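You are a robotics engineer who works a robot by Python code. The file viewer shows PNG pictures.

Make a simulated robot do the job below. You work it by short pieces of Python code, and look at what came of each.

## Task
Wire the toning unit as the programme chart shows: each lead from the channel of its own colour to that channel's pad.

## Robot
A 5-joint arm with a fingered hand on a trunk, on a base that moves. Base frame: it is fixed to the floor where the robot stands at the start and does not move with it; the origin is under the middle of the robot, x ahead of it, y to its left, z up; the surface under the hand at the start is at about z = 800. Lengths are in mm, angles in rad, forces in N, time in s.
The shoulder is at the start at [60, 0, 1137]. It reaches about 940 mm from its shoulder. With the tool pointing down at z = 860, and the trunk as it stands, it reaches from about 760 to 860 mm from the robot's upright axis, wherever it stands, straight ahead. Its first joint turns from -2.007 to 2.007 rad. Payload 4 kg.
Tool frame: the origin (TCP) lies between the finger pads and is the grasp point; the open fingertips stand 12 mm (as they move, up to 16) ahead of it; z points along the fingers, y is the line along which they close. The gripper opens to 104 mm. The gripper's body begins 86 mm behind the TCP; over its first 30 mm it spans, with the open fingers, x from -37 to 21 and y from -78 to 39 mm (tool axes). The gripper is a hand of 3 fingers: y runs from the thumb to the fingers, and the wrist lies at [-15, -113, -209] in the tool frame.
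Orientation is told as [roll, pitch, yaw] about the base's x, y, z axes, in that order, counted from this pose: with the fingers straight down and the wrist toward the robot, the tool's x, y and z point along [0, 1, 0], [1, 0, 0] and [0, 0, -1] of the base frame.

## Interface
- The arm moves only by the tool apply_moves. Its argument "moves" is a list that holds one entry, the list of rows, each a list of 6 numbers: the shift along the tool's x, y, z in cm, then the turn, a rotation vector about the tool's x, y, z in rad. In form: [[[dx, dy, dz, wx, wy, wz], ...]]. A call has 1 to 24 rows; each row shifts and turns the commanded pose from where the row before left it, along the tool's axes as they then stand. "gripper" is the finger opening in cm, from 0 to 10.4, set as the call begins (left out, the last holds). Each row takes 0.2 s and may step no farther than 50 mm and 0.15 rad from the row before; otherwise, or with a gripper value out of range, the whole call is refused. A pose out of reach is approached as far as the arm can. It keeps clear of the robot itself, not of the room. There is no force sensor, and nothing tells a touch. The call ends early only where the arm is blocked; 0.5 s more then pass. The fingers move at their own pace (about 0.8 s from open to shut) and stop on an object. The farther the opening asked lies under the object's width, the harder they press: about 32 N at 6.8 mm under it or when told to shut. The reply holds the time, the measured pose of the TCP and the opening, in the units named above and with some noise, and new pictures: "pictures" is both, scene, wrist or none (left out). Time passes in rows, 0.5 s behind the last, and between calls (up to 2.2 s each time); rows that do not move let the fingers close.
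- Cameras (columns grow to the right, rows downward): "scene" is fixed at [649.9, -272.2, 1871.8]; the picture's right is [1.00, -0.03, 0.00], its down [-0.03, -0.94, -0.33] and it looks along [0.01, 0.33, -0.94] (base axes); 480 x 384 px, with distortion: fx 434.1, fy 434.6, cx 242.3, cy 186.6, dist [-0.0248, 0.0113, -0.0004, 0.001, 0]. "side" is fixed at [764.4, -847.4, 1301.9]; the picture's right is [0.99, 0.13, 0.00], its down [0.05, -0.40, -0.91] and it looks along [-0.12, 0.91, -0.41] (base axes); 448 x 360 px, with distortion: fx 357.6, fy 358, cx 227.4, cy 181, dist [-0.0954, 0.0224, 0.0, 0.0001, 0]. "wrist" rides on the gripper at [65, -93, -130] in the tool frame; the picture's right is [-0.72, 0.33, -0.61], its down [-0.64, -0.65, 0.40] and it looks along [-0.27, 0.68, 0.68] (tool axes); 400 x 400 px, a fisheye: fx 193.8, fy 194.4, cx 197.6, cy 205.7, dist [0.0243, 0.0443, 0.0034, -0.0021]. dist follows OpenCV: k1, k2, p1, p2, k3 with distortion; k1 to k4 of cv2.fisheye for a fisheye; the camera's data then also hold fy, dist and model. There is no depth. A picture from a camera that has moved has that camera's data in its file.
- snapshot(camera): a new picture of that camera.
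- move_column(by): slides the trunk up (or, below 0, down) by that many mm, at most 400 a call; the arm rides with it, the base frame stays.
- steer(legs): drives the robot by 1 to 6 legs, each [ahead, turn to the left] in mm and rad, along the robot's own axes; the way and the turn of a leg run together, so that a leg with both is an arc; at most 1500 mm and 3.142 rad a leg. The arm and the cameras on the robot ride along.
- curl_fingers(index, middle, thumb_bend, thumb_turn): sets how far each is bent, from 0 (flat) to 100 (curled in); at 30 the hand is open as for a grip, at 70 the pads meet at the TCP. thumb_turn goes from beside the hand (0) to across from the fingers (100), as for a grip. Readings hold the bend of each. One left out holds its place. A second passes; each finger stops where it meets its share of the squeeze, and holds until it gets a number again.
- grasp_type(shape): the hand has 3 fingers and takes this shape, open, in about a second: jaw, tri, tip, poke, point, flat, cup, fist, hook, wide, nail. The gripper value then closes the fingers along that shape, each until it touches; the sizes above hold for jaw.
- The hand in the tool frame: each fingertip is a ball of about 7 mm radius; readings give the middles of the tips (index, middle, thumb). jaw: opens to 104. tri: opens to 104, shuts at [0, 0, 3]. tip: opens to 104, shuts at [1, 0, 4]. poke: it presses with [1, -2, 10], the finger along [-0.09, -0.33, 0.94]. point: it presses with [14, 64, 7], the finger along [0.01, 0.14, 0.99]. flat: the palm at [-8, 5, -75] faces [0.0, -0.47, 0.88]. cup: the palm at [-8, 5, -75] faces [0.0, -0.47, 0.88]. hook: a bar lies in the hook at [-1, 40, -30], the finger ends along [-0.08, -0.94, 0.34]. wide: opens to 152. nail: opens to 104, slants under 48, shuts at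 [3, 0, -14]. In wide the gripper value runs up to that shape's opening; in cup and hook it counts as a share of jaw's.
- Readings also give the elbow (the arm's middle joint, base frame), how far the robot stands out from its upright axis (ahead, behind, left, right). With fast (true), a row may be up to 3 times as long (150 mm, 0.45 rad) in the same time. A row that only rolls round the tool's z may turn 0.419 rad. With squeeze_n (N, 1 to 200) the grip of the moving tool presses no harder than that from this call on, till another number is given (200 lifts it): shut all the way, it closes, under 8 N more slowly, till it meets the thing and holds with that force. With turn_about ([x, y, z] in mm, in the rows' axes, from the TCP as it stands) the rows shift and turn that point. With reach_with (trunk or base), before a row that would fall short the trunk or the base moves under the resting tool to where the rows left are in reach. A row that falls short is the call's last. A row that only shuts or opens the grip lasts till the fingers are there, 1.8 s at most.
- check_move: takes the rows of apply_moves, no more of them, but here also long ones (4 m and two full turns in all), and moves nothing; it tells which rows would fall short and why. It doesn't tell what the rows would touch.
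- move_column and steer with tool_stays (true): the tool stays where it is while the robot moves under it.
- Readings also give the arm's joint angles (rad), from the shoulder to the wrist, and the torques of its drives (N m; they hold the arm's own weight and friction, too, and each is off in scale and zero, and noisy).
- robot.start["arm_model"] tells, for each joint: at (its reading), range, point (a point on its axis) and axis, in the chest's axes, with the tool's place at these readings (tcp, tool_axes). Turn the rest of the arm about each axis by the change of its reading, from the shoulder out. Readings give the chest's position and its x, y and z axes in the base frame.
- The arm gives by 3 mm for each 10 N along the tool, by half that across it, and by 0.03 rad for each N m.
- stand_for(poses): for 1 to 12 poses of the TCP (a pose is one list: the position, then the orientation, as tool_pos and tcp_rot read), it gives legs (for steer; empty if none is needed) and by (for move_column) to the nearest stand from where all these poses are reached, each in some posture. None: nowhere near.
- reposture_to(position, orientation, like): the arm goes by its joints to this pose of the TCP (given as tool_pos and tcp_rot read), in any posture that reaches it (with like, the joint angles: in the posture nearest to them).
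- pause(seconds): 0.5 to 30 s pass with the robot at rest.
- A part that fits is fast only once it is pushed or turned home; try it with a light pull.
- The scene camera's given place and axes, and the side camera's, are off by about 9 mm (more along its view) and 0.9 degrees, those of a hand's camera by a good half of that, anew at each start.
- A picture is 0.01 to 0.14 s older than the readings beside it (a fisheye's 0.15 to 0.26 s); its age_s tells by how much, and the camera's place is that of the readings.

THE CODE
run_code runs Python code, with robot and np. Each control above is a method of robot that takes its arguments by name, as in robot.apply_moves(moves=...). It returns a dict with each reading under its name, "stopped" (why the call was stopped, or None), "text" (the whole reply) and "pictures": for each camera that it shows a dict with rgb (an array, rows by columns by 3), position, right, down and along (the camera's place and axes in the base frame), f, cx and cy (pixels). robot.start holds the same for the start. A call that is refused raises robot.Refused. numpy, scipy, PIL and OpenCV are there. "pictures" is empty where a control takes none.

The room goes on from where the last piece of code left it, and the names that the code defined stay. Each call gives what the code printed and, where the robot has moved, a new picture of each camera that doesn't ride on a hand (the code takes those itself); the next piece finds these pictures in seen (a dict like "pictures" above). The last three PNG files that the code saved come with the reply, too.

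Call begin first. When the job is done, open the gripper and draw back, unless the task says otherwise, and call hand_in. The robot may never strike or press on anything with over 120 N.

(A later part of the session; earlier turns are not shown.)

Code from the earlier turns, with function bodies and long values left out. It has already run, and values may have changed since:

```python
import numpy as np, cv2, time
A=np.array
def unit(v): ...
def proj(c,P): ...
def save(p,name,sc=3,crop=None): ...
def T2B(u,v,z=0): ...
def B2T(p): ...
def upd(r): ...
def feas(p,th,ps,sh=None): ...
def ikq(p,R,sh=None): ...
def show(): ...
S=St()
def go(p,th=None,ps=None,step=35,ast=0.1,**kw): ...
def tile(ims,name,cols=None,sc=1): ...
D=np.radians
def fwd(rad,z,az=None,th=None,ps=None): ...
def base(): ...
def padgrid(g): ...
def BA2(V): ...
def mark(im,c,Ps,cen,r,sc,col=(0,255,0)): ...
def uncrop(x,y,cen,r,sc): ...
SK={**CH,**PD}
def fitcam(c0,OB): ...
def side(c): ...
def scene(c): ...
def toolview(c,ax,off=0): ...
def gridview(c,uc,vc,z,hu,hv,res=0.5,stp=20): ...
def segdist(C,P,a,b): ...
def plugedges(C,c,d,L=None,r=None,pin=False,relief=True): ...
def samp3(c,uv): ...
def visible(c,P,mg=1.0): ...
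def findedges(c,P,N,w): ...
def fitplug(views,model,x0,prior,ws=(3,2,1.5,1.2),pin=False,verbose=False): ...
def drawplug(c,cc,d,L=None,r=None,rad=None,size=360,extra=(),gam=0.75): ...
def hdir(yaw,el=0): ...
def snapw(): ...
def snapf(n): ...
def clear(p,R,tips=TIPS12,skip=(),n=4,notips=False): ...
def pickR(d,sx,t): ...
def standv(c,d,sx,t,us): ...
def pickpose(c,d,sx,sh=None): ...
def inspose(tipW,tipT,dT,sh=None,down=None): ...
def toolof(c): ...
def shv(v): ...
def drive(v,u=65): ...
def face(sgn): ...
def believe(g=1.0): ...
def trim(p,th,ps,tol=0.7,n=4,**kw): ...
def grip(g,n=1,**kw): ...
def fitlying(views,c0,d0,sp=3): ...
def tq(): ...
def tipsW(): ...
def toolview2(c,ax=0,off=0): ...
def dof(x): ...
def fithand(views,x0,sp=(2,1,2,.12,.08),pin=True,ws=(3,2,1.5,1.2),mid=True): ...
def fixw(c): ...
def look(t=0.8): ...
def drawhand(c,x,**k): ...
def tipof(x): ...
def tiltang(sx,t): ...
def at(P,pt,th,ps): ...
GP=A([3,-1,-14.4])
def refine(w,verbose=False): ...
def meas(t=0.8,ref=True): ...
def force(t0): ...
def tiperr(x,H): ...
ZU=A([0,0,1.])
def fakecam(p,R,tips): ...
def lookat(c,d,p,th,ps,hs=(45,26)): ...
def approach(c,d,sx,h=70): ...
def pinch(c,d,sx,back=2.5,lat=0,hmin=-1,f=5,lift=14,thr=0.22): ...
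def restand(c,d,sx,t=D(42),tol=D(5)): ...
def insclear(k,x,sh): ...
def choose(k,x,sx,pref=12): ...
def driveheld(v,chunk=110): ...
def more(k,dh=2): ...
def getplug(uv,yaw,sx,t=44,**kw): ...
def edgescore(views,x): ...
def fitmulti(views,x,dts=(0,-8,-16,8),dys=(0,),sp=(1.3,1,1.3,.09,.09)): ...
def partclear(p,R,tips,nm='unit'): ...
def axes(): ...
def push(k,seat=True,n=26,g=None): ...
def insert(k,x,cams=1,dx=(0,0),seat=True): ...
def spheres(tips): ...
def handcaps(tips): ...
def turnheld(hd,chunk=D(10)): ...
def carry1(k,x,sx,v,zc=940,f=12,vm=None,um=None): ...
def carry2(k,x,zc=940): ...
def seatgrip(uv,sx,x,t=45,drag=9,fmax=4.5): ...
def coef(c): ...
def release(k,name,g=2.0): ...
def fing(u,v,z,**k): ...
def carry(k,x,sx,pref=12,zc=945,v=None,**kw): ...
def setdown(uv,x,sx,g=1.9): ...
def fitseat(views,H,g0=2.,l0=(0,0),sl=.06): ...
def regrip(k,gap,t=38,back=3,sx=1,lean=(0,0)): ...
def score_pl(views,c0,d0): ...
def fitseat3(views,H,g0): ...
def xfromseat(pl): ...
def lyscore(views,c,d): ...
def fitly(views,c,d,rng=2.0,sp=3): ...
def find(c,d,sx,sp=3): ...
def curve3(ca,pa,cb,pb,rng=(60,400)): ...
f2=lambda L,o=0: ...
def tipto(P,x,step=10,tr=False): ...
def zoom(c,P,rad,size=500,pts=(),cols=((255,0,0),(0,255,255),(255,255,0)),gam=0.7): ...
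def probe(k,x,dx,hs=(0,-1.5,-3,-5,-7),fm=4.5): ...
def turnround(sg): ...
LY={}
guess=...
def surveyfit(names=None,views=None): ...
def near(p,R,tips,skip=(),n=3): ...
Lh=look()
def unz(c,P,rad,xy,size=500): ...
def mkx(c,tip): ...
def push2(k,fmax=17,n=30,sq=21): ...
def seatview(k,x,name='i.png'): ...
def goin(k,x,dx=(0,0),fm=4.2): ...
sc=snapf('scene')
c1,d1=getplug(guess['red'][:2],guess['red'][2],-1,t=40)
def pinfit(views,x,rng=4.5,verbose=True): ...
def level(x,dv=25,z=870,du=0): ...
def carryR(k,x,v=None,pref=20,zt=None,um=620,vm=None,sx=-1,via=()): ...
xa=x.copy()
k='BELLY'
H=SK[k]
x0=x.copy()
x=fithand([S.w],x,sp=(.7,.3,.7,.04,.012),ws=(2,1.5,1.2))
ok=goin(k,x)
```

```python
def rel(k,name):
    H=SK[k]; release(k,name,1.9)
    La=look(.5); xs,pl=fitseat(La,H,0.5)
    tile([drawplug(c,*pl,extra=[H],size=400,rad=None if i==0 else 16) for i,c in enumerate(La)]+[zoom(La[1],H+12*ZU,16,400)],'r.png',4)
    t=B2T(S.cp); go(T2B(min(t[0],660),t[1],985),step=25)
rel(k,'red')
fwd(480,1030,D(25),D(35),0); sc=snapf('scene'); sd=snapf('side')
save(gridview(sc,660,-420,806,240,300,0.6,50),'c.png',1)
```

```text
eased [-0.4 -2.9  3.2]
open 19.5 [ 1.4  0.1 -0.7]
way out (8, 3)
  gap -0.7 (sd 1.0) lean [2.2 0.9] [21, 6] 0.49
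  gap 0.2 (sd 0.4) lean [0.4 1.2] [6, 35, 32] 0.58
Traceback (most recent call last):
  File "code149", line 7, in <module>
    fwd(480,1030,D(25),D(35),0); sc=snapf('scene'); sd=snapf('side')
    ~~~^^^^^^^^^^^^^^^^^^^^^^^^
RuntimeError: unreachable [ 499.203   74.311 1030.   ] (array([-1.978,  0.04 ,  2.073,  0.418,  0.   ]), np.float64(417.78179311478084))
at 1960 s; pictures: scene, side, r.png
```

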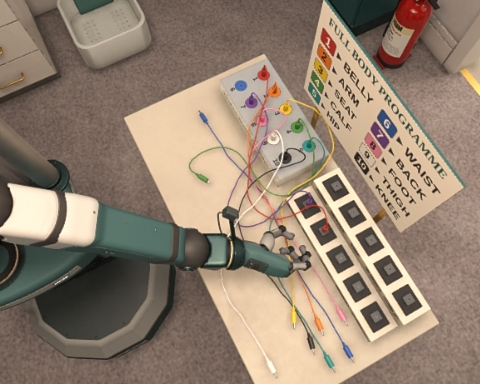

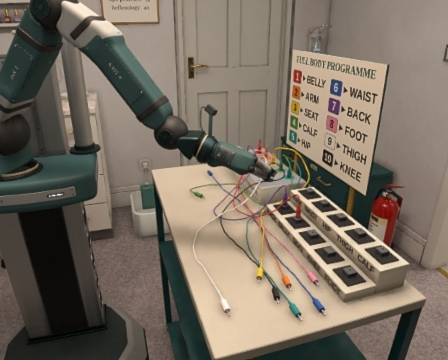

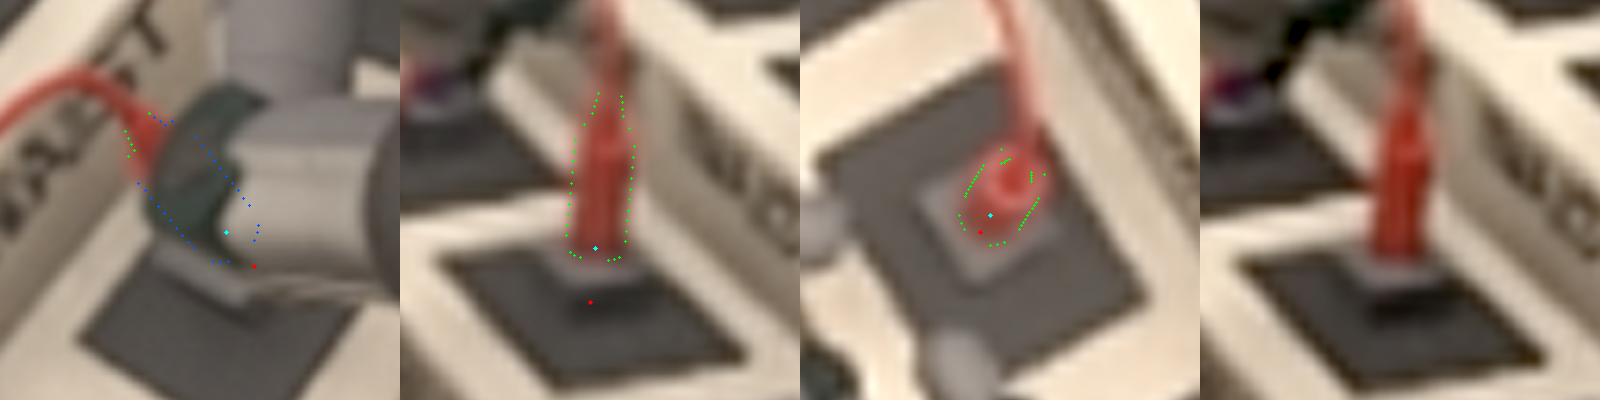

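```python
def park(): 
    fwd(480,1030,D(15) if base()[2]<0 else D(-15),D(35),0); return snapf('side'),snapf('scene')
sd,sc=park(); surveyfit(views=[sd,sc])
upd(robot.grasp_type(shape='poke')); FT=A(S.r['fingertips'][0]); print(S.r['fingertips'])
th,ps=D(50),0.
fing(600,-520,900,step=25); fing(612,-532,830,step=15); meas(); believe(.8); fing(612,-532,818,step=5); meas(); believe(.6)
ftw=lambda: B2T(S.mp+S.mR@A(S.r['fingertips'][0])).round(1)
print(ftw()); La=look(.5)
tile([zoom(c_,T2B(595,-530,806),r_,450) for c_,r_ in zip(La,(70,35,35))],'h.png',3)
```

```text
pink lying [ 692.7 -578.7  806.1] -89.7 [0.18 0.31 0.24 0.02] [32, 35] 0.68 score 3278
blue lying [ 663.4 -654.3  805.3] -90.8 [0.15 0.22 0.23 0.01] [36, 36] 0.48 score 3725
orange lying [ 635.8 -571.1  805.6] -97.5 [0.16 0.24 0.24 0.01] [36, 36] 0.63 score 3689
teal lying [ 614.5 -651.   805.3] -89.7 [0.14 0.21 0.23 0.01] [36, 36] 0.58 score 3877
black lying [ 598.6 -598.   805.6] -102.7 [0.14 0.23 0.25 0.01] [35, 36] 0.53 score 3803
yellow lying [ 592.4 -529.6  805.7] -118.4 [0.17 0.23 0.25 0.01] [36, 35] 0.54 score 3842
white lying [ 492.9 -599.5  805.8] -90.5 [0.14 0.25 0.25 0.01] [35, 34] 0.74 score 3429
[[0.9, 5.2, 4.7], [-9.4, -2.9, -42.4], [12.4, 0.6, -37.5]]
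[ 610.8 -526.9  819. ]
at 1975 s; pictures: scene, side, h.png
```

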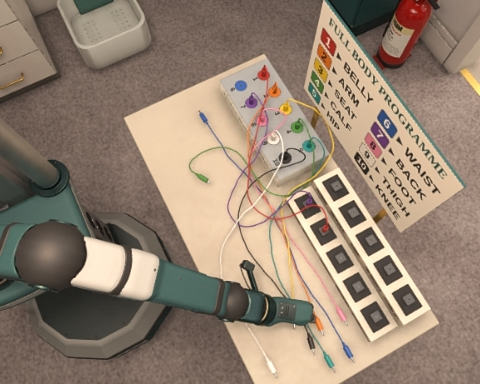

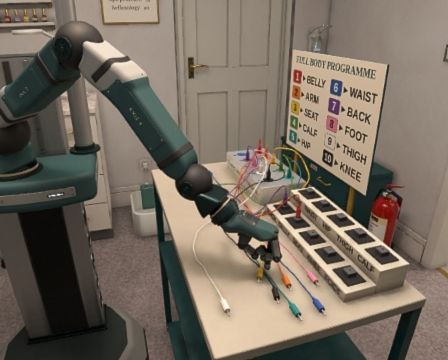

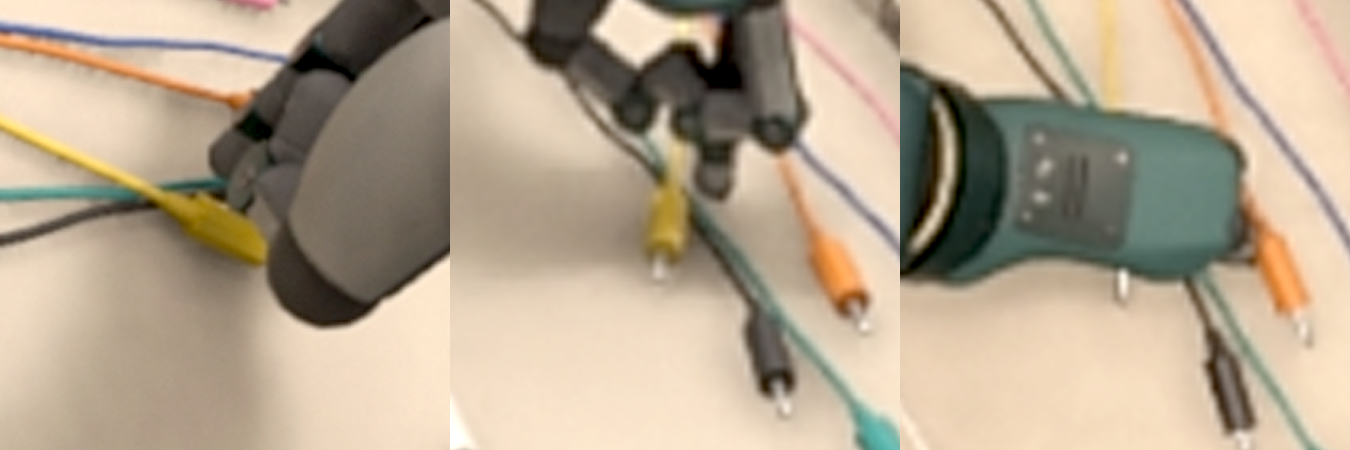

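```python
fing(611,-535,818,step=5); fing(611,-535,811.5,step=3); meas(.5); believe(.6); print(ftw())
fing(598,-529,811,step=4); fing(585,-524,809,step=4); meas(.5); print(ftw()); La=look(.5)
fing(565,-520,809,step=4); meas(.5); print(ftw()); Lb=look(.5)
tile([zoom(c_,T2B(575,-525,806),r_,400) for c_,r_ in zip(La[:2]+Lb[:2],(70,35,70,35))],'h.png',4)
```

```text
[ 608.3 -530.5  810.8]
[ 583.7 -518.   811.5]
[ 562.9 -516.3  811.8]
at 1983 s; pictures: scene, side, h.png
```

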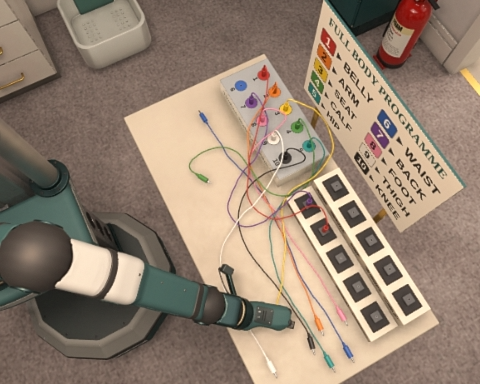

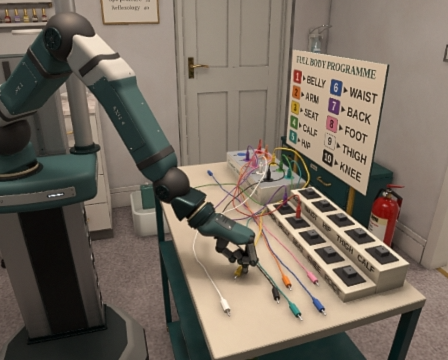

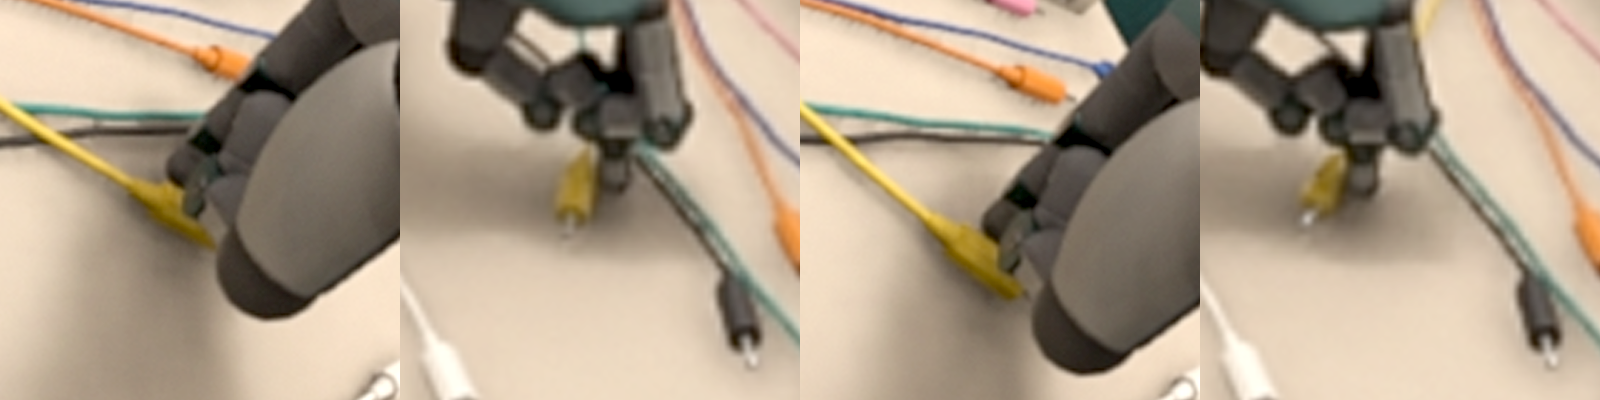

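```python
fing(572,-522,812,step=5); fing(590,-510,870,step=15); La=look(.5)
guess['yellow']=(552,-514,-135); surveyfit(['yellow'],La[:2])
tile([drawplug(c_,*LY['yellow'],size=450,rad=r_) for c_,r_ in zip(La[:2],(70,35))],'h.png')
```

```text
yellow lying [ 552.3 -508.5  806. ] -129.7 [0.12 0.17 0.16 0.01] [25, 34] 0.77 score 3510
at 1985 s; pictures: scene, side, h.png
```

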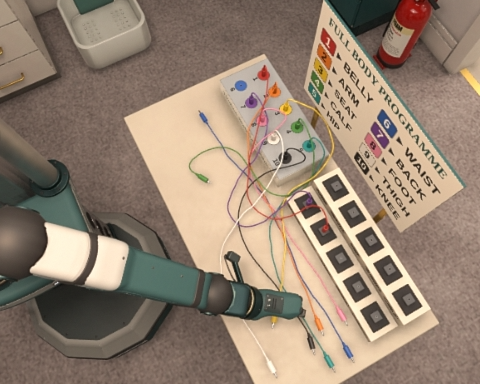

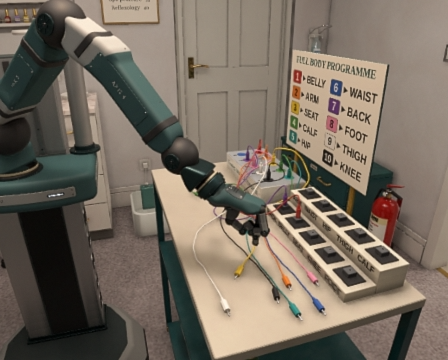

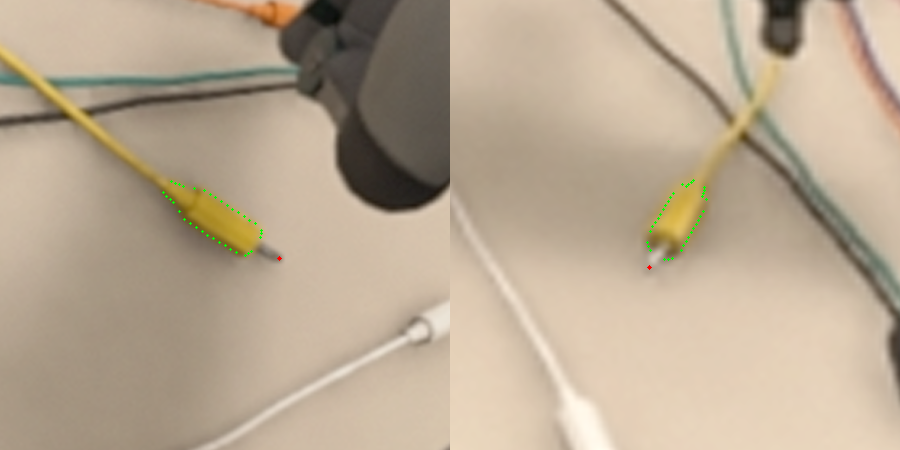

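```python
fing(590,-510,930,step=20); upd(robot.grasp_type(shape='nail')); grip(1.8,3,squeeze_n=5)
c,d=LY['yellow']
for t in (0,5,10,15):
    v=standv(c,d,-1,D(t),65); R=pickR(d,-1,D(t)); p=c-R@GP; sh=T2B(65,v,1056.5); q,Dd=ikq(p,R,sh); print(t,round(v),q,round(Dd))
c1,d1=getplug(guess['yellow'][:2],guess['yellow'][2],-1,t=7)
x=pinch(c1,d1,-1,back=3,lat=0,hmin=-2)
```

```text
0 -127 [-0.88   0.797  1.722 -0.023  0.   ] 509
5 -19 [-0.765  0.956  1.386  0.149 -0.144] 582
10 115 [-0.653  1.311  0.669  0.496 -0.285] 680
15 281 None 813
lying [ 553.1 -510.5  805.7] -129.2 [0.12 0.26 0.29 0.01] [27, 30] 1.04 score 2774
tilt 7.0 clear [(112.9, 'tier1', 2), (140.2, 'KNEE', 2)]
touch -2.0 [-0.1  0.9  1.1] [808.  807.8] [0.6 0.3 2.4]
shut 9.2 [[3.7, 10.3, -15.4], [-8.9, -3.4, -56.3], [2.9, -12.4, -15.4]] [808.3 808.3]
lifted 8.9 [[2.5, 9.7, -13.9], [-8.9, -3.4, -56.3], [2.9, -12.4, -15.4]]
hand c [  0.7  -0.8 -13. ] tilt,yaw [164.6   5.8] tip [-24.2   1.8  -6.1] along -2.4 off 1.1 sd [0.65 0.51 0.62] [3.7 3.1] [19] 0.28 score 802
at 2015 s; pictures: scene, side, f.png, p.png
```

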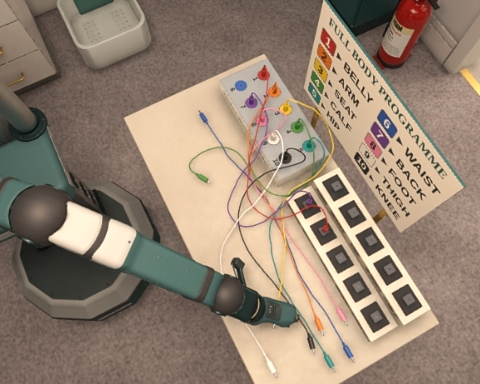

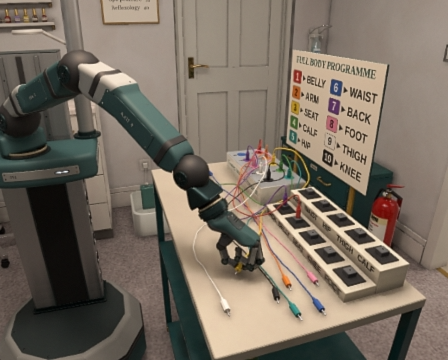

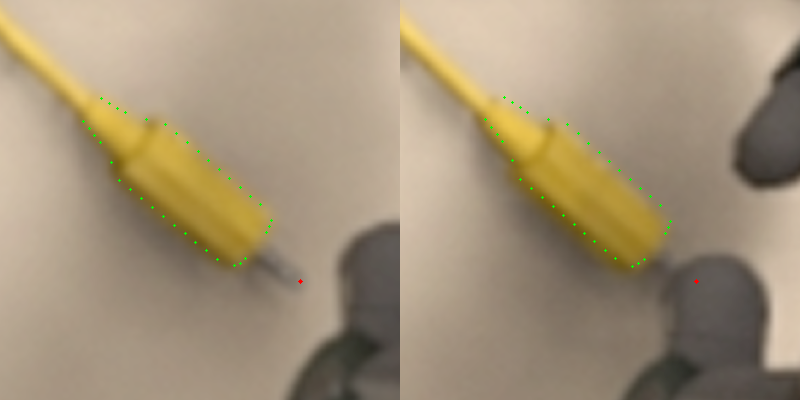

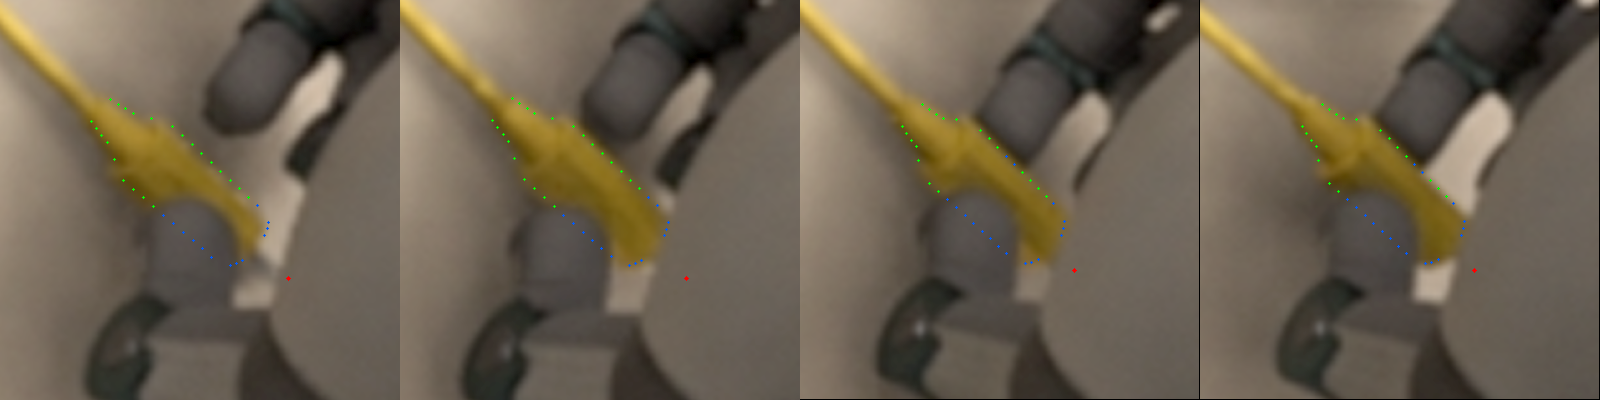

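```python
del LY['yellow'],guess['yellow']
grip(0,1,squeeze_n=10); go(S.cp+25*ZU,step=10)
th,ps=tiltang(-1,D(46)); p=at(T2B(540,-490,805),GP,th,ps); print(clear(p,feas(p,th,ps),A(S.r['fingertips'])))
x=seatgrip((540,-485),-1,x,t=46,drag=12)
x=level(x,dv=10)
```

```text
[(-2.0, 'table', 0), (125.8, 'tier1', 2), (153.4, 'SEAT', 2), (162.8, 'KNEE', 2)]
814 [813.8 815.1] 7.2 [ 0.4 -0.   0.2]
811 [811.9 813.2] 7.2 [-0.2 -0.   0.2]
809 [809.3 810.7] 7.2 [ 0.8 -0.1  0.3]
807.5 [807.2 809.1] 7.7 [-1.7  0.5  3.2]
806 [806.8 808.7] 7.5 [-1.4  1.   5.1]
hand c [  2.4  -1.5 -13.5] tilt,yaw [138.7   6.2] tip [-17.    1.3   3.5] along -0.8 off 0.4 sd [0.66 0.53 0.7 ] [2.4 3.6] [21] 0.79 score 1045
7.7 [[3.6, 10.0, -13.5], [-9.7, -1.8, -58.8], [2.2, -12.5, -14.9]]
hand c [  2.7  -1.8 -13.4] tilt,yaw [138.3   6.8] tip [-16.6   1.3   3.8] along -0.8 off 0.8 sd [0.5  0.44 0.56] [1.2 1.6] [21] 0.7
6.9
at 2037 s; pictures: scene, side, s.png, h.png
```

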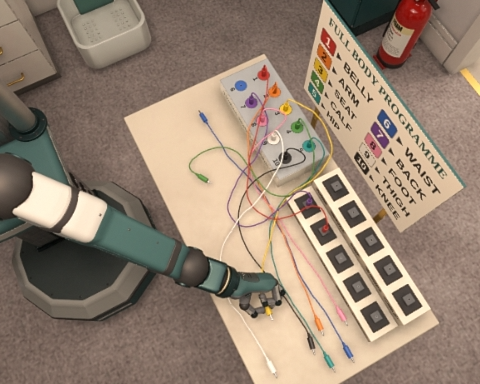

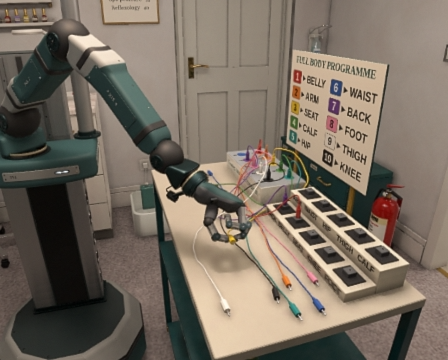

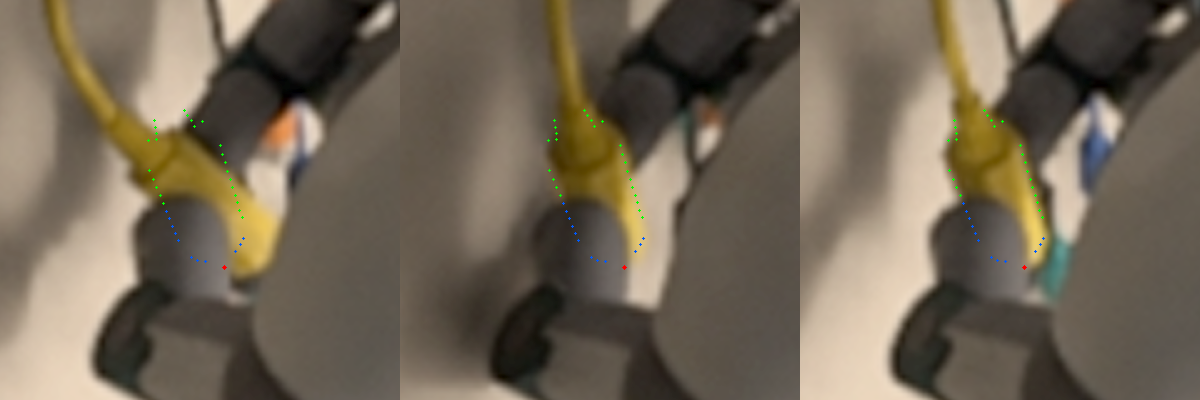

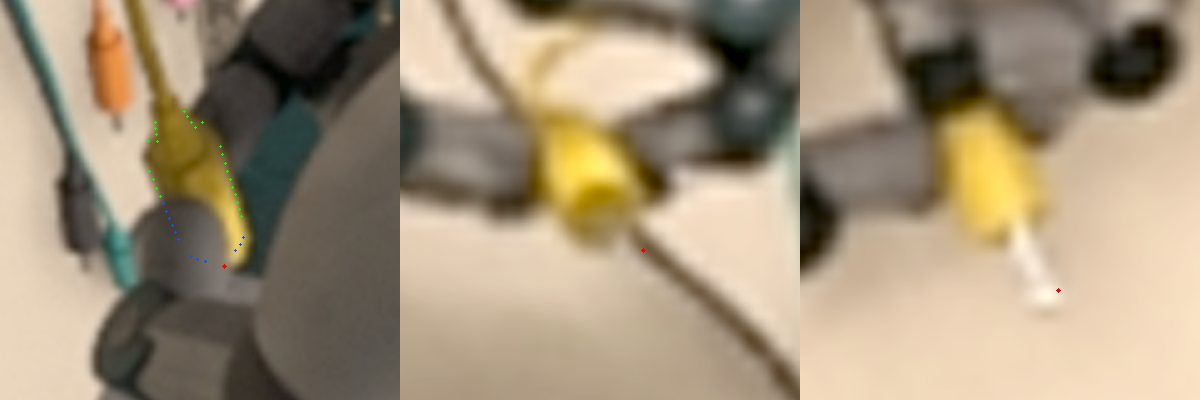

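```python
def fittip(L,x0,clicks,sp=(1.5,1,1.5,.1,.1),Pc=None):
    Pc=S.Pc if Pc is None else Pc
    obs=[(L[i],unz(L[i],Pc,14,xy,400)) for i,xy in clicks.items()]; mod=lambda x,c:(c['tp']+c['tR']@x[:3],c['tR']@dof(x)); tp=L[0]['tips']; m=(tp[0]+tp[2])/2; best=None
    for dy in (0,-5,5):
        xs=x0.copy(); xs[4]+=D(dy)
        def prior(x):
            d=dof(x); e=(m-x[:3])-((m-x[:3])@d)*d; n=unit(tp[0]-tp[2]); n=unit(n-(n@d)*d)
            return np.r_[(x-xs)/A(sp),(e@n)/0.6,np.concatenate([(proj(c,c['tp']+c['tR']@tipof(x))[0]-uv)/0.22 for c,uv in obs])]
        x,sd,n,e=fitplug(L[:1],mod,xs,prior,pin=True); sc_=edgescore(L[:1],x)
        if best is None or sc_>best[0]: best=(sc_,x,e)
    x=best[1]; off=m-x[:3]; d=dof(x); print('c',x[:3].round(1),np.degrees(x[3:]).round(1),'tip',tipof(x).round(1),'along %.1f off %.1f'%(off@d,np.linalg.norm(off-(off@d)*d)),round(best[0]),round(best[2],2))
    tile([drawhand(L[0],x,size=400)]+[zoom(c_,Pc,14,400,[c_['tp']+c_['tR']@tipof(x)]) for c_ in L[1:]],'h.png',3); return x
x=fittip(S.Lh,x,{2:(248,303)})
```

```text
c [  2.   -1.9 -12.9] [141.3   2.3] tip [-18.2  -0.8   3.4] along -1.7 off 0.9 1027 0.78
at 2037 s; pictures: h.png
```

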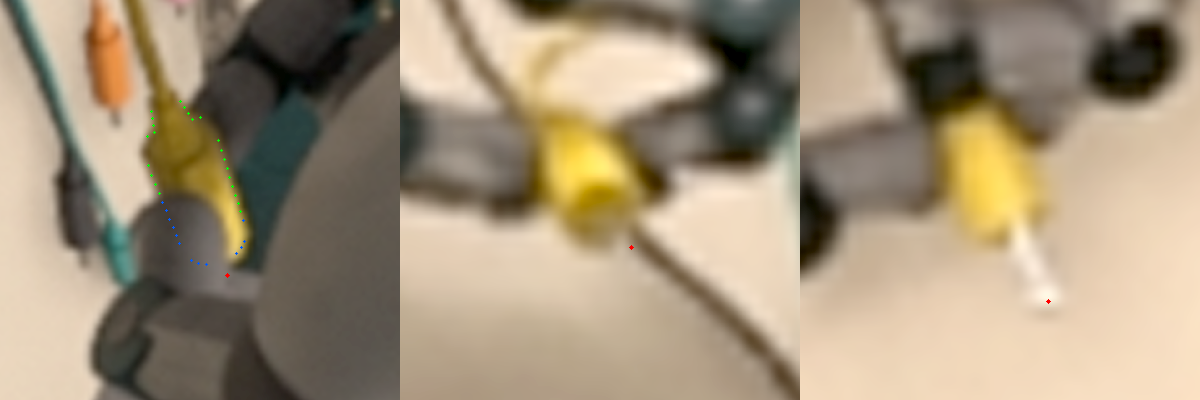

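```python
def refitR(x,xa):
    x0=x.copy(); x0[1]=xa[1]; x0[4]=xa[4]
    return fithand([S.w],x0,sp=(.7,.3,.7,.04,.012),ws=(2,1.5,1.2))
def finishR(k,x,xa,dx=(0,0)):
    H=SK[k]; grip(0,1,squeeze_n=16); meas(.5)
    x=refitR(x,xa); print(tipto(H+6*ZU,x,4,True)); x=refitR(x,xa)
    return goin(k,x,dx),x
xa=x.copy(); k='SEAT'; H=SK[k]
x=carryR(k,x)
ok,x=finishR(k,x,xa); print(ok)
if ok: rel(k,'yellow')
```

```text
stand v -200 az 21 (16.7, 'tier1', 8) 554
[(48.1, 'tier2', 1), (50.5, 'plugBELLY', 4)]
[-0.053 -0.427 -0.193]
refine ['ARM', 'HIP', 'THIGH'] [-0.35 -0.13 -1.16] 0.8
hand c [  2.9  -1.5 -12.4] tilt,yaw [141.3   2.1] tip [-17.4  -0.6   3.8] along -1.3 off 1.6 sd [0.31 0.27 0.33] [0.7 1. ] [23, 15, 23, 14] 0.67
6.9 [-0.2 -0.4 11.8] [ 0.8 -0.4 12.2] (16.4, 'tier1', 8)
hand c [  2.5  -1.8 -12.8] tilt,yaw [144.9   2.5] tip [-18.7  -0.6   2.2] along -1.4 off 0.4 sd [0.39 0.25 0.36] [0.8 0.7] [22] 0.61
[0.093 0.121 0.238]
hand c [  2.9  -1.8 -12.7] tilt,yaw [142.3   2.1] tip [-17.7  -0.8   3.2] along -1.0 off 0.5 sd [0.39 0.25 0.37] [0.8 0.7] [22] 0.63
hover [-0.3 -0.4  3. ]
0 [-0.5 -1.1  0.3] 6.4 [ 1.4  1.1 -1.7]
-1.5 [-0.7 -0.  -2.4] 5.8 [-1.1  1.4  0.3]
-3 [-0.9 -1.1 -3. ] 5.8 [-1.7  0.1  1.9]
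-5 [-0.1 -1.1 -4.8] 6.0 [-0.9 -0.1  3.2]
-7 [-0.9 -1.6 -5.6] 6.5 [ 0.  -1.   4.3]
hand c [  4.7  -1.8 -13.4] tilt,yaw [142.4   2. ] tip [-15.9  -0.9   2.4] along -2.3 off 0.7 sd [0.59 0.56 0.68] [2.1 2.9] [24] 0.51
[ 0.1 -1.9 -7.8] 6.5 [ 2.3 -2.9  5.9]
[ 0.8 -2.1 -7.9] 7.2 [-1.1 -3.7 11.3]
[ 1.2 -2.  -8.1] 6.9 [-3.8 -3.5 15. ]
[ 1.2 -0.5 -9.8] 7.6 [-1.7 -3.6 13.9]
[  0.6   0.3 -12.2] 6.9 [-1. -2. 10.]
[  0.9   0.2 -13.2] 6.8 [-2.2  0.4 11. ]
[  0.5   0.3 -13.2] 6.9 [-2.1  0.8 12.9]
[  0.9   0.1 -13.7] 7.0 [-3.   1.2 17. ]
[  1.    0.1 -13.9] 7.1 [-3.5  1.6 19. ]
HOME
  gap 1.2 (sd 0.7) lean [-1.   0.2] [22, 13] 0.95
True
eased [ 4.2 -0.1  0.6]
open 19.3 [ 2.1 -0.1 -1.1]
way out (8, 3)
  gap 2.3 (sd 0.6) lean [-5.   1.2] [30, 23] 0.9
  gap 1.1 (sd 0.4) lean [-2.   0.8] [23, 35, 25] 0.63
at 2097 s; pictures: scene, side, h.png, i.png, r.png
```

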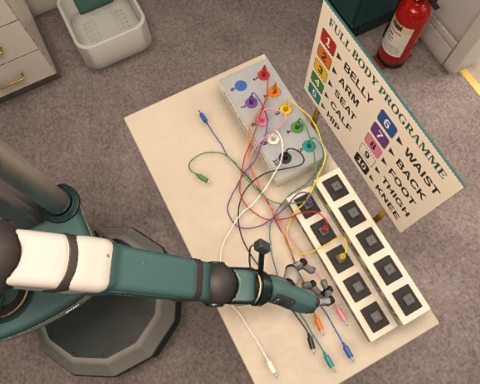

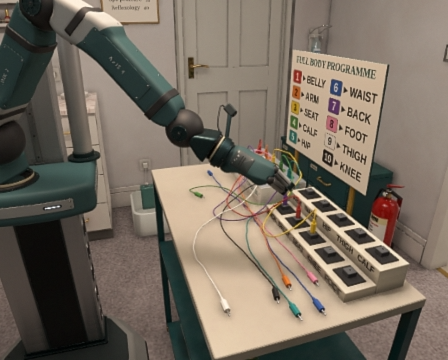

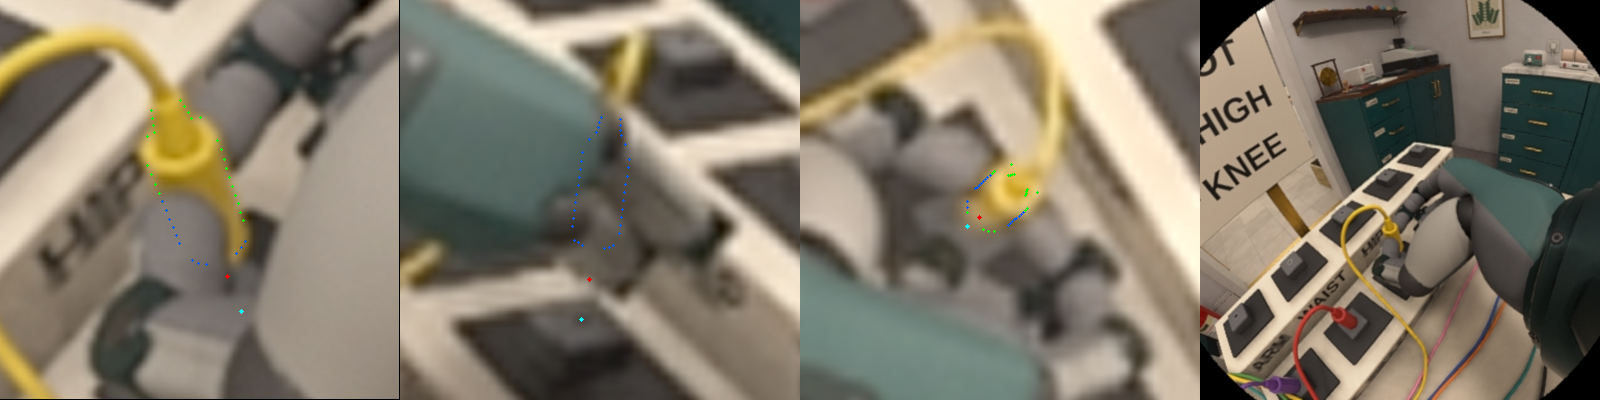

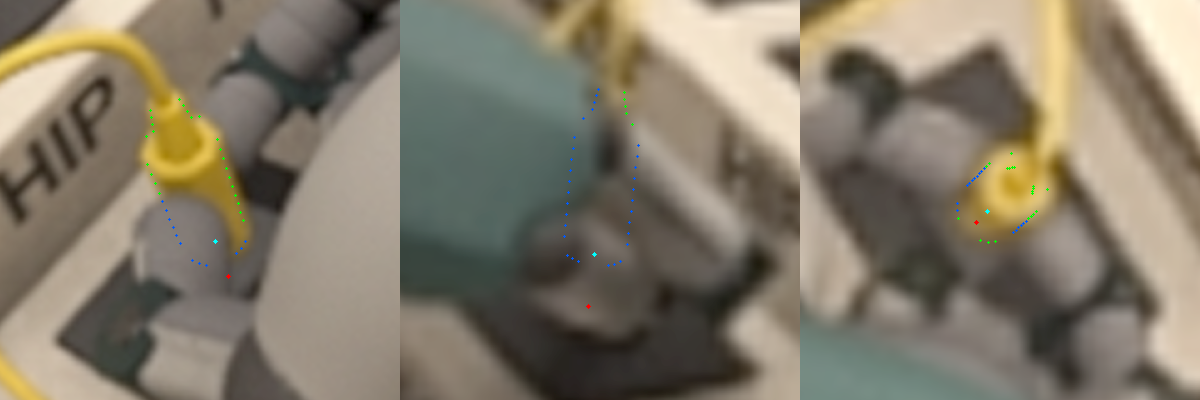

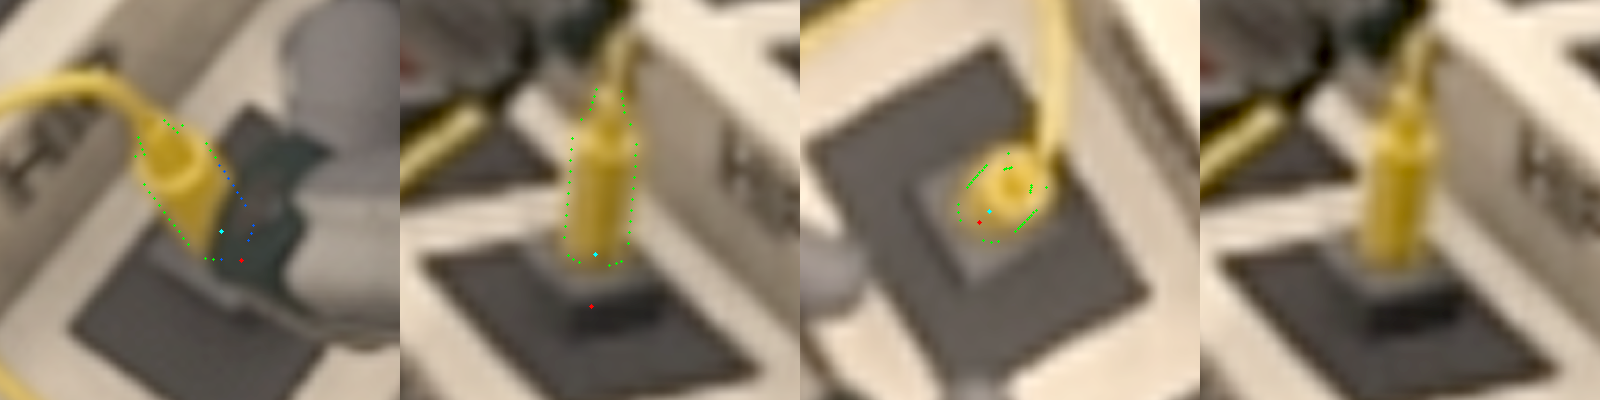

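```python
sd,sc=park(); surveyfit(views=[sd,sc]); save(gridview(sc,660,-420,806,240,300,0.6,50),'c.png',1)
c1,d1=getplug(guess['orange'][:2],guess['orange'][2],-1,t=42)
show(); print(base())
for back in (3,0):
    pg=c1-back*d1; pg[2]=807; p,R,t=pickpose(pg,d1,-1); print(np.degrees(t),near(p,R,A(S.r['fingertips']),skip=('orange',)),clear(p,R,A(S.r['fingertips'])))
```

```text
pink lying [ 692.7 -578.8  806. ] -90.2 [0.18 0.32 0.24 0.02] [34, 36] 0.69 score 3263
blue lying [ 663.4 -654.3  805.3] -90.7 [0.15 0.22 0.23 0.01] [36, 36] 0.49 score 3689
orange lying [ 635.8 -571.1  805.6] -97.4 [0.16 0.25 0.24 0.01] [36, 36] 0.65 score 3671
teal lying [ 614.4 -651.1  805.4] -89.8 [0.14 0.21 0.22 0.01] [36, 36] 0.55 score 3817
black lying [ 598.7 -598.2  805.7] -103.5 [0.14 0.23 0.25 0.01] [34, 36] 0.54 score 3769
white lying [ 492.8 -599.5  805.8] -90.5 [0.14 0.25 0.24 0.01] [34, 34] 0.75 score 3446
Traceback (most recent call last):
  File "code157", line 2, in <module>
    c1,d1=getplug(guess['orange'][:2],guess['orange'][2],-1,t=42)
          ~~~~~~~^^^^^^^^^^^^^^^^^^^^^^^^^^^^^^^^^^^^^^^^^^^^^^^^
  File "code54", line 8, in getplug
    c,d=find(c,d,sx)
        ~~~~^^^^^^^^
  File "code106", line 19, in find
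    p,R,t,th,ps=approach(c,d,sx); ws=lookat(c,d,p,th,ps); S.ws=ws; c1,d1=fitly(ws,c,d,sp=sp)
                ~~~~~~~~^^^^^^^^
RuntimeError: unreachable [ 683.378 -476.953 1029.1  ] (None, np.float64(703.378125341502))
at 2105 s; pictures: scene, side, c.png
```

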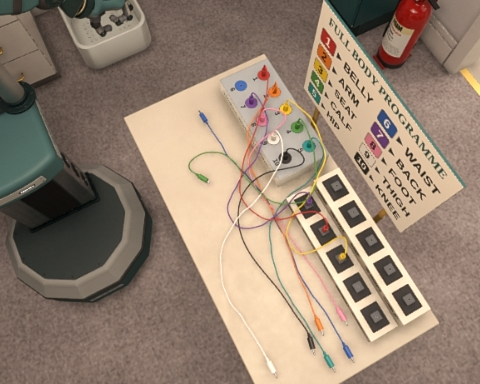

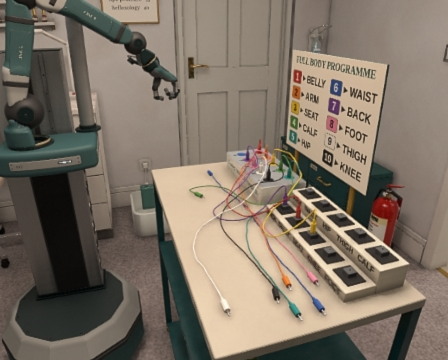

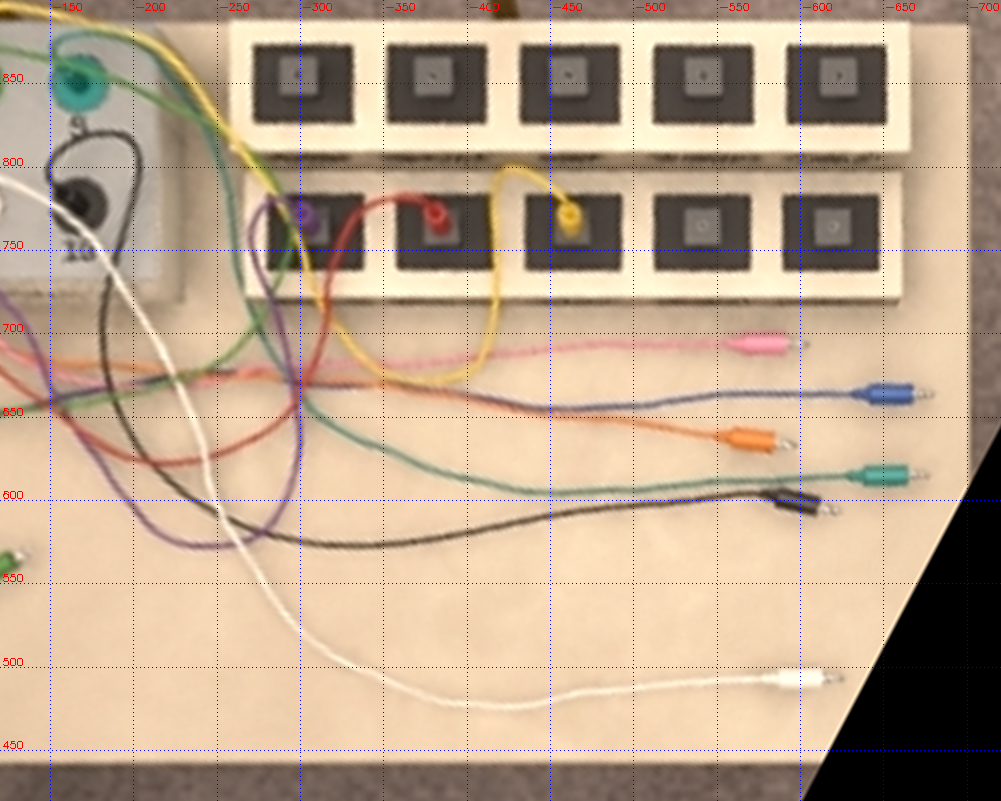

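```python
c,d=LY['orange']
for t in (25,30,34,38):
    v=standv(c,d,-1,D(t),65); R=pickR(d,-1,D(t)); p=c-R@GP; sh=T2B(65,v,1056.5); q,Dd=ikq(p,R,sh); print(t,round(v),round(Dd),near(p-3*d+1.2*ZU,R,A(S.r['fingertips']),skip=('orange',)))
s0=B2T(S.sh)
for kk in ('ARM','WAIST','HIP'):
  tt=B2T(SK[kk])
  for t in (30,36,43):
    xt=A([1.5,-1.7,-11,D(180-t),0]); o=[]
    for a in (-10,0,10,20,27):
        v=tt[1]+np.tan(D(a))*(tt[0]-s0[0]); c_,Dd,ok=insclear(kk,xt,T2B(s0[0],v,s0[2])); o.append((a,c_,bool(ok)))
    print(kk,t,o)
```

```text
25 -143 587 [(3.3, 'black', 3), (5.0, 'pink', 1), (46.3, 'blue', 8)]
30 -68 626 [(3.6, 'black', 3), (4.5, 'pink', 1), (48.3, 'blue', 8)]
34 -9 659 [(3.7, 'black', 3), (4.1, 'pink', 1), (49.9, 'blue', 8)]
38 48 694 [(3.6, 'pink', 1), (3.9, 'black', 3), (50.5, 'blue', 0)]
ARM 30 [(-10, (13.4, 'WAIST', 8), True), (0, (13.6, 'WAIST', 8), True), (10, (14.7, 'WAIST', 8), True), (20, (15.7, 'tier2', 8), True), (27, (15.7, 'tier2', 8), True)]
ARM 36 [(-10, (16.6, 'WAIST', 8), True), (0, (16.1, 'WAIST', 8), True), (10, (16.3, 'WAIST', 8), True), (20, (17.5, 'WAIST', 8), True), (27, (18.4, 'tier2', 8), True)]
ARM 43 [(-10, (16.6, 'chart', 2), True), (0, (18.6, 'WAIST', 8), True), (10, (18.3, 'WAIST', 8), True), (20, (19.0, 'WAIST', 8), True), (27, (20.2, 'WAIST', 8), True)]
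WAIST 30 [(-10, (12.2, 'post2', 2), True), (0, (13.6, 'HIP', 8), True), (10, (14.7, 'HIP', 8), True), (20, (15.7, 'tier2', 8), True), (27, (15.7, 'tier2', 8), True)]
WAIST 36 [(-10, (9.5, 'post2', 2), True), (0, (16.0, 'post2', 1), True), (10, (16.3, 'HIP', 8), True), (20, (17.5, 'HIP', 8), True), (27, (18.4, 'tier2', 8), True)]
WAIST 43 [(-10, (5.8, 'post2', 2), True), (0, (13.6, 'post2', 2), True), (10, (18.3, 'HIP', 8), True), (20, (19.0, 'HIP', 8), True), (27, (20.2, 'HIP', 8), True)]
HIP 30 [(-10, (13.4, 'THIGH', 8), True), (0, (13.6, 'THIGH', 8), True), (10, (14.7, 'THIGH', 8), True), (20, (15.7, 'tier2', 8), True), (27, (15.7, 'tier2', 8), True)]
HIP 36 [(-10, (16.6, 'THIGH', 8), True), (0, (16.1, 'THIGH', 8), True), (10, (16.3, 'THIGH', 8), True), (20, (17.5, 'THIGH', 8), True), (27, (18.4, 'tier2', 8), True)]
HIP 43 [(-10, (20.0, 'THIGH', 8), True), (0, (18.6, 'THIGH', 8), True), (10, (18.3, 'THIGH', 8), True), (20, (19.0, 'THIGH', 8), True), (27, (20.2, 'THIGH', 8), True)]
at 2105 s; pictures: none, as the robot has not moved
```

```python
fwd(480,980,D(-10))
c1,d1=getplug(guess['orange'][:2],guess['orange'][2],-1,t=34)
cs=LY['orange'][0]; c1=c1+0.5*((cs-c1)@d1)*d1
grip(1.7,2,squeeze_n=5)
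x=pinch(c1,d1,-1,back=3,lat=0,hmin=-2)
if S.r['width']>6: del LY['orange'],guess['orange']; x=level(x,du=-60,dv=60)
```

```text
lying [ 635.9 -572.3  805.4] -97.4 [0.21 0.41 0.27 0.01] [33, 36] 0.76 score 3069
tilt 33.8 clear [(21.2, 'tier1', 2), (49.1, 'KNEE', 2)]
touch -2.0 [ 1.  -0.2  1.7] [808.5 809.2] [0.4 0.5 3.9]
shut 9.4 [[4.7, 11.3, -14.1], [-8.2, -3.1, -56.0], [1.5, -12.2, -15.2]] [807.2 809.9]
lifted 7.6 [[2.9, 10.6, -13.1], [-7.4, -2.7, -53.8], [2.4, -12.8, -14.6]]
hand c [  1.8  -1.  -11.8] tilt,yaw [143.6   9.2] tip [-18.8   3.2   3.5] along -1.9 off 1.2 sd [0.74 0.55 0.7 ] [2.9 3.4] [22] 0.75 score 858
hand c [  2.4  -1.5 -11.4] tilt,yaw [140.8   9.2] tip [-17.5   2.7   4.8] along -1.9 off 1.6 sd [0.57 0.44 0.58] [1.4 1.6] [21] 0.64
7.2
at 2134 s; pictures: scene, side, f.png, p.png, h.png
```

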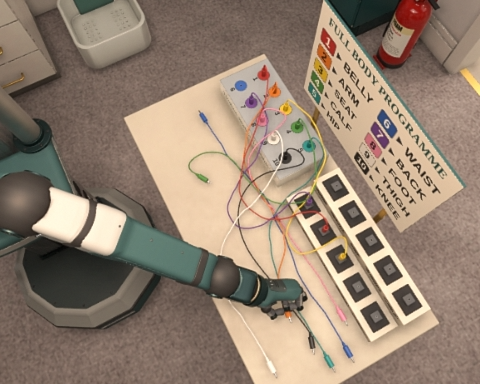

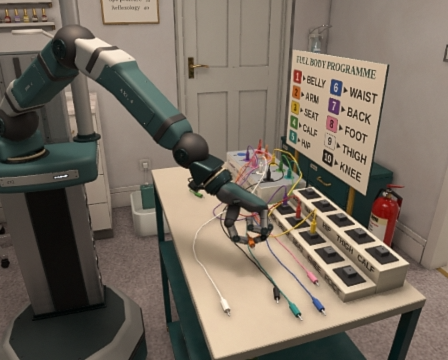

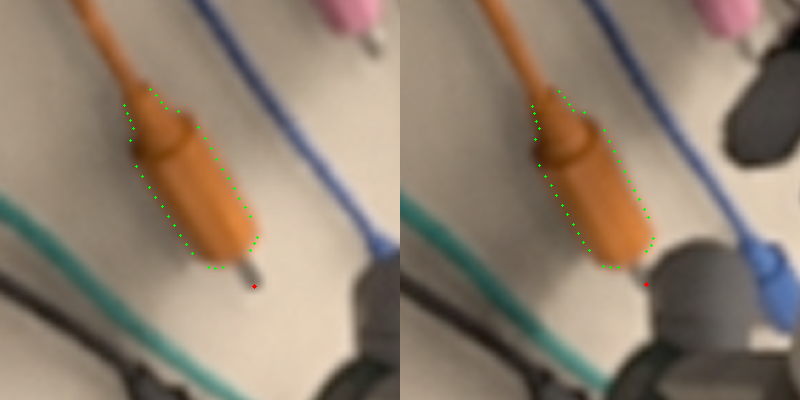

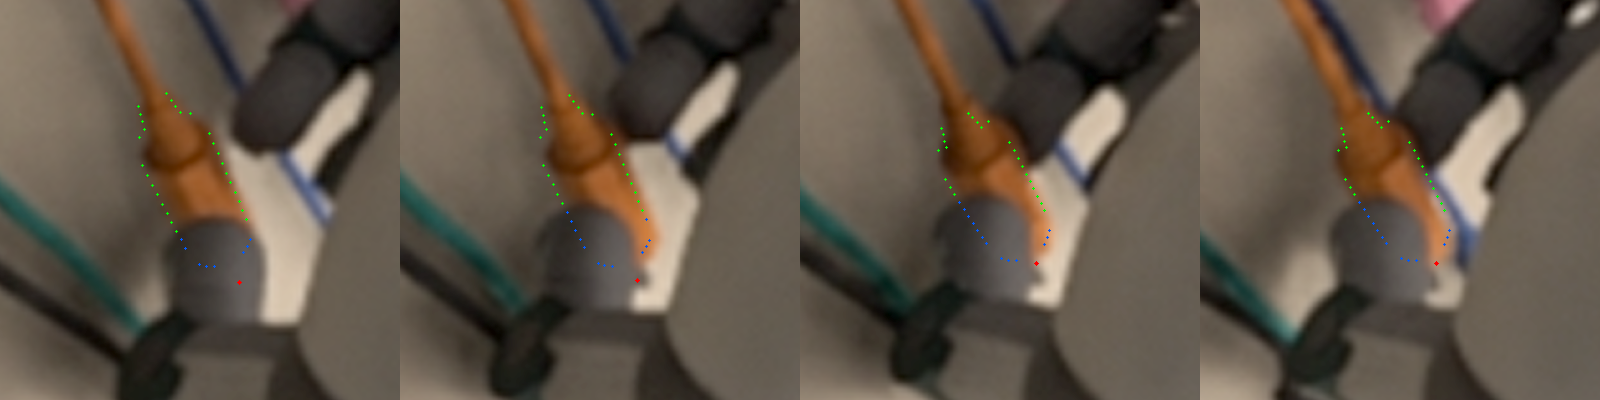

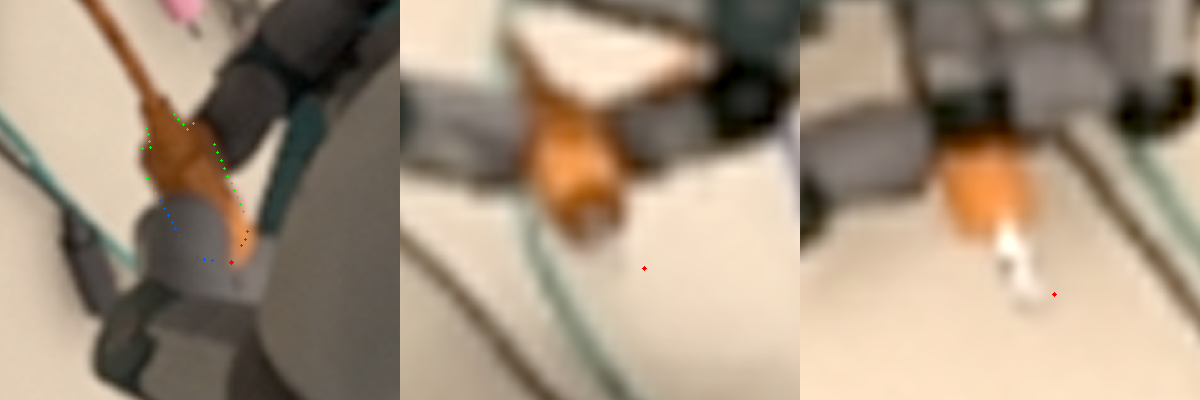

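```python
x=fittip(S.Lh,A([1.2,-1.5,-11,D(145),0]),{2:(227,303)})
```

```text
c [  2.5  -2.1 -11.9] [147.    0.6] tip [-19.3  -1.9   2.2] along -1.2 off 1.4 1024 0.67
at 2134 s; pictures: h.png
```

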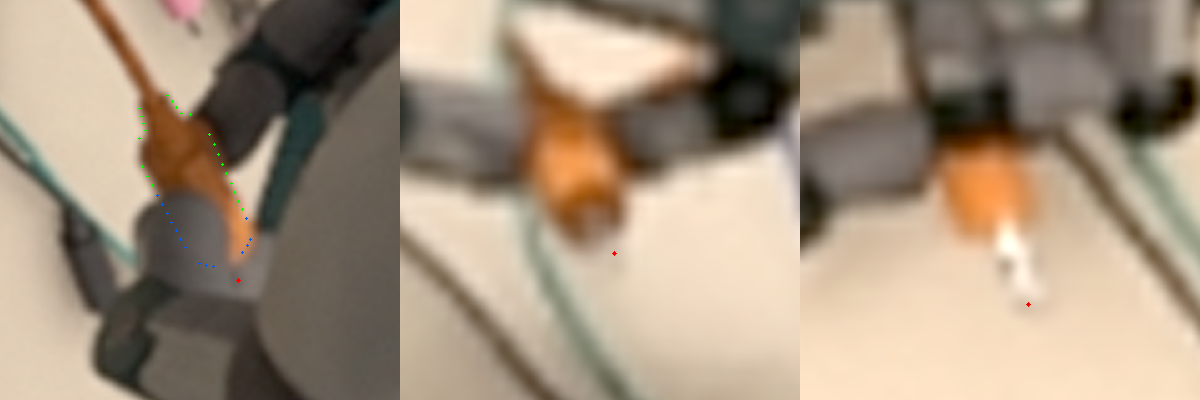

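```python
xa=x.copy(); k='ARM'; H=SK[k]
x=carryR(k,x,zt=935)
save(gridview(snapf('scene'),700,-300,806,200,300,0.6,50),'c.png',1); save(S.w,'w.png',2)
```

```text
stand v -7 az 22 (15.3, 'tier2', 8) 625
[(29.9, 'chart', 1), (59.9, 'WAIST', 8)]
[ 0.801  0.834 -0.298]
hand c [  2.2  -2.2 -11.5] tilt,yaw [150.6   1.7] tip [-20.4  -1.4   1.2] along -2.2 off 1.5 sd [0.28 0.17 0.26] [0.6 0.7] [22, 20, 22, 20] 0.76
7.1 [ 0.7  0.8 11.7] [-0.5 -0.1 11.3] (13.4, 'tier2', 8)
at 2153 s; pictures: scene, side, h.png, c.png, w.png
```

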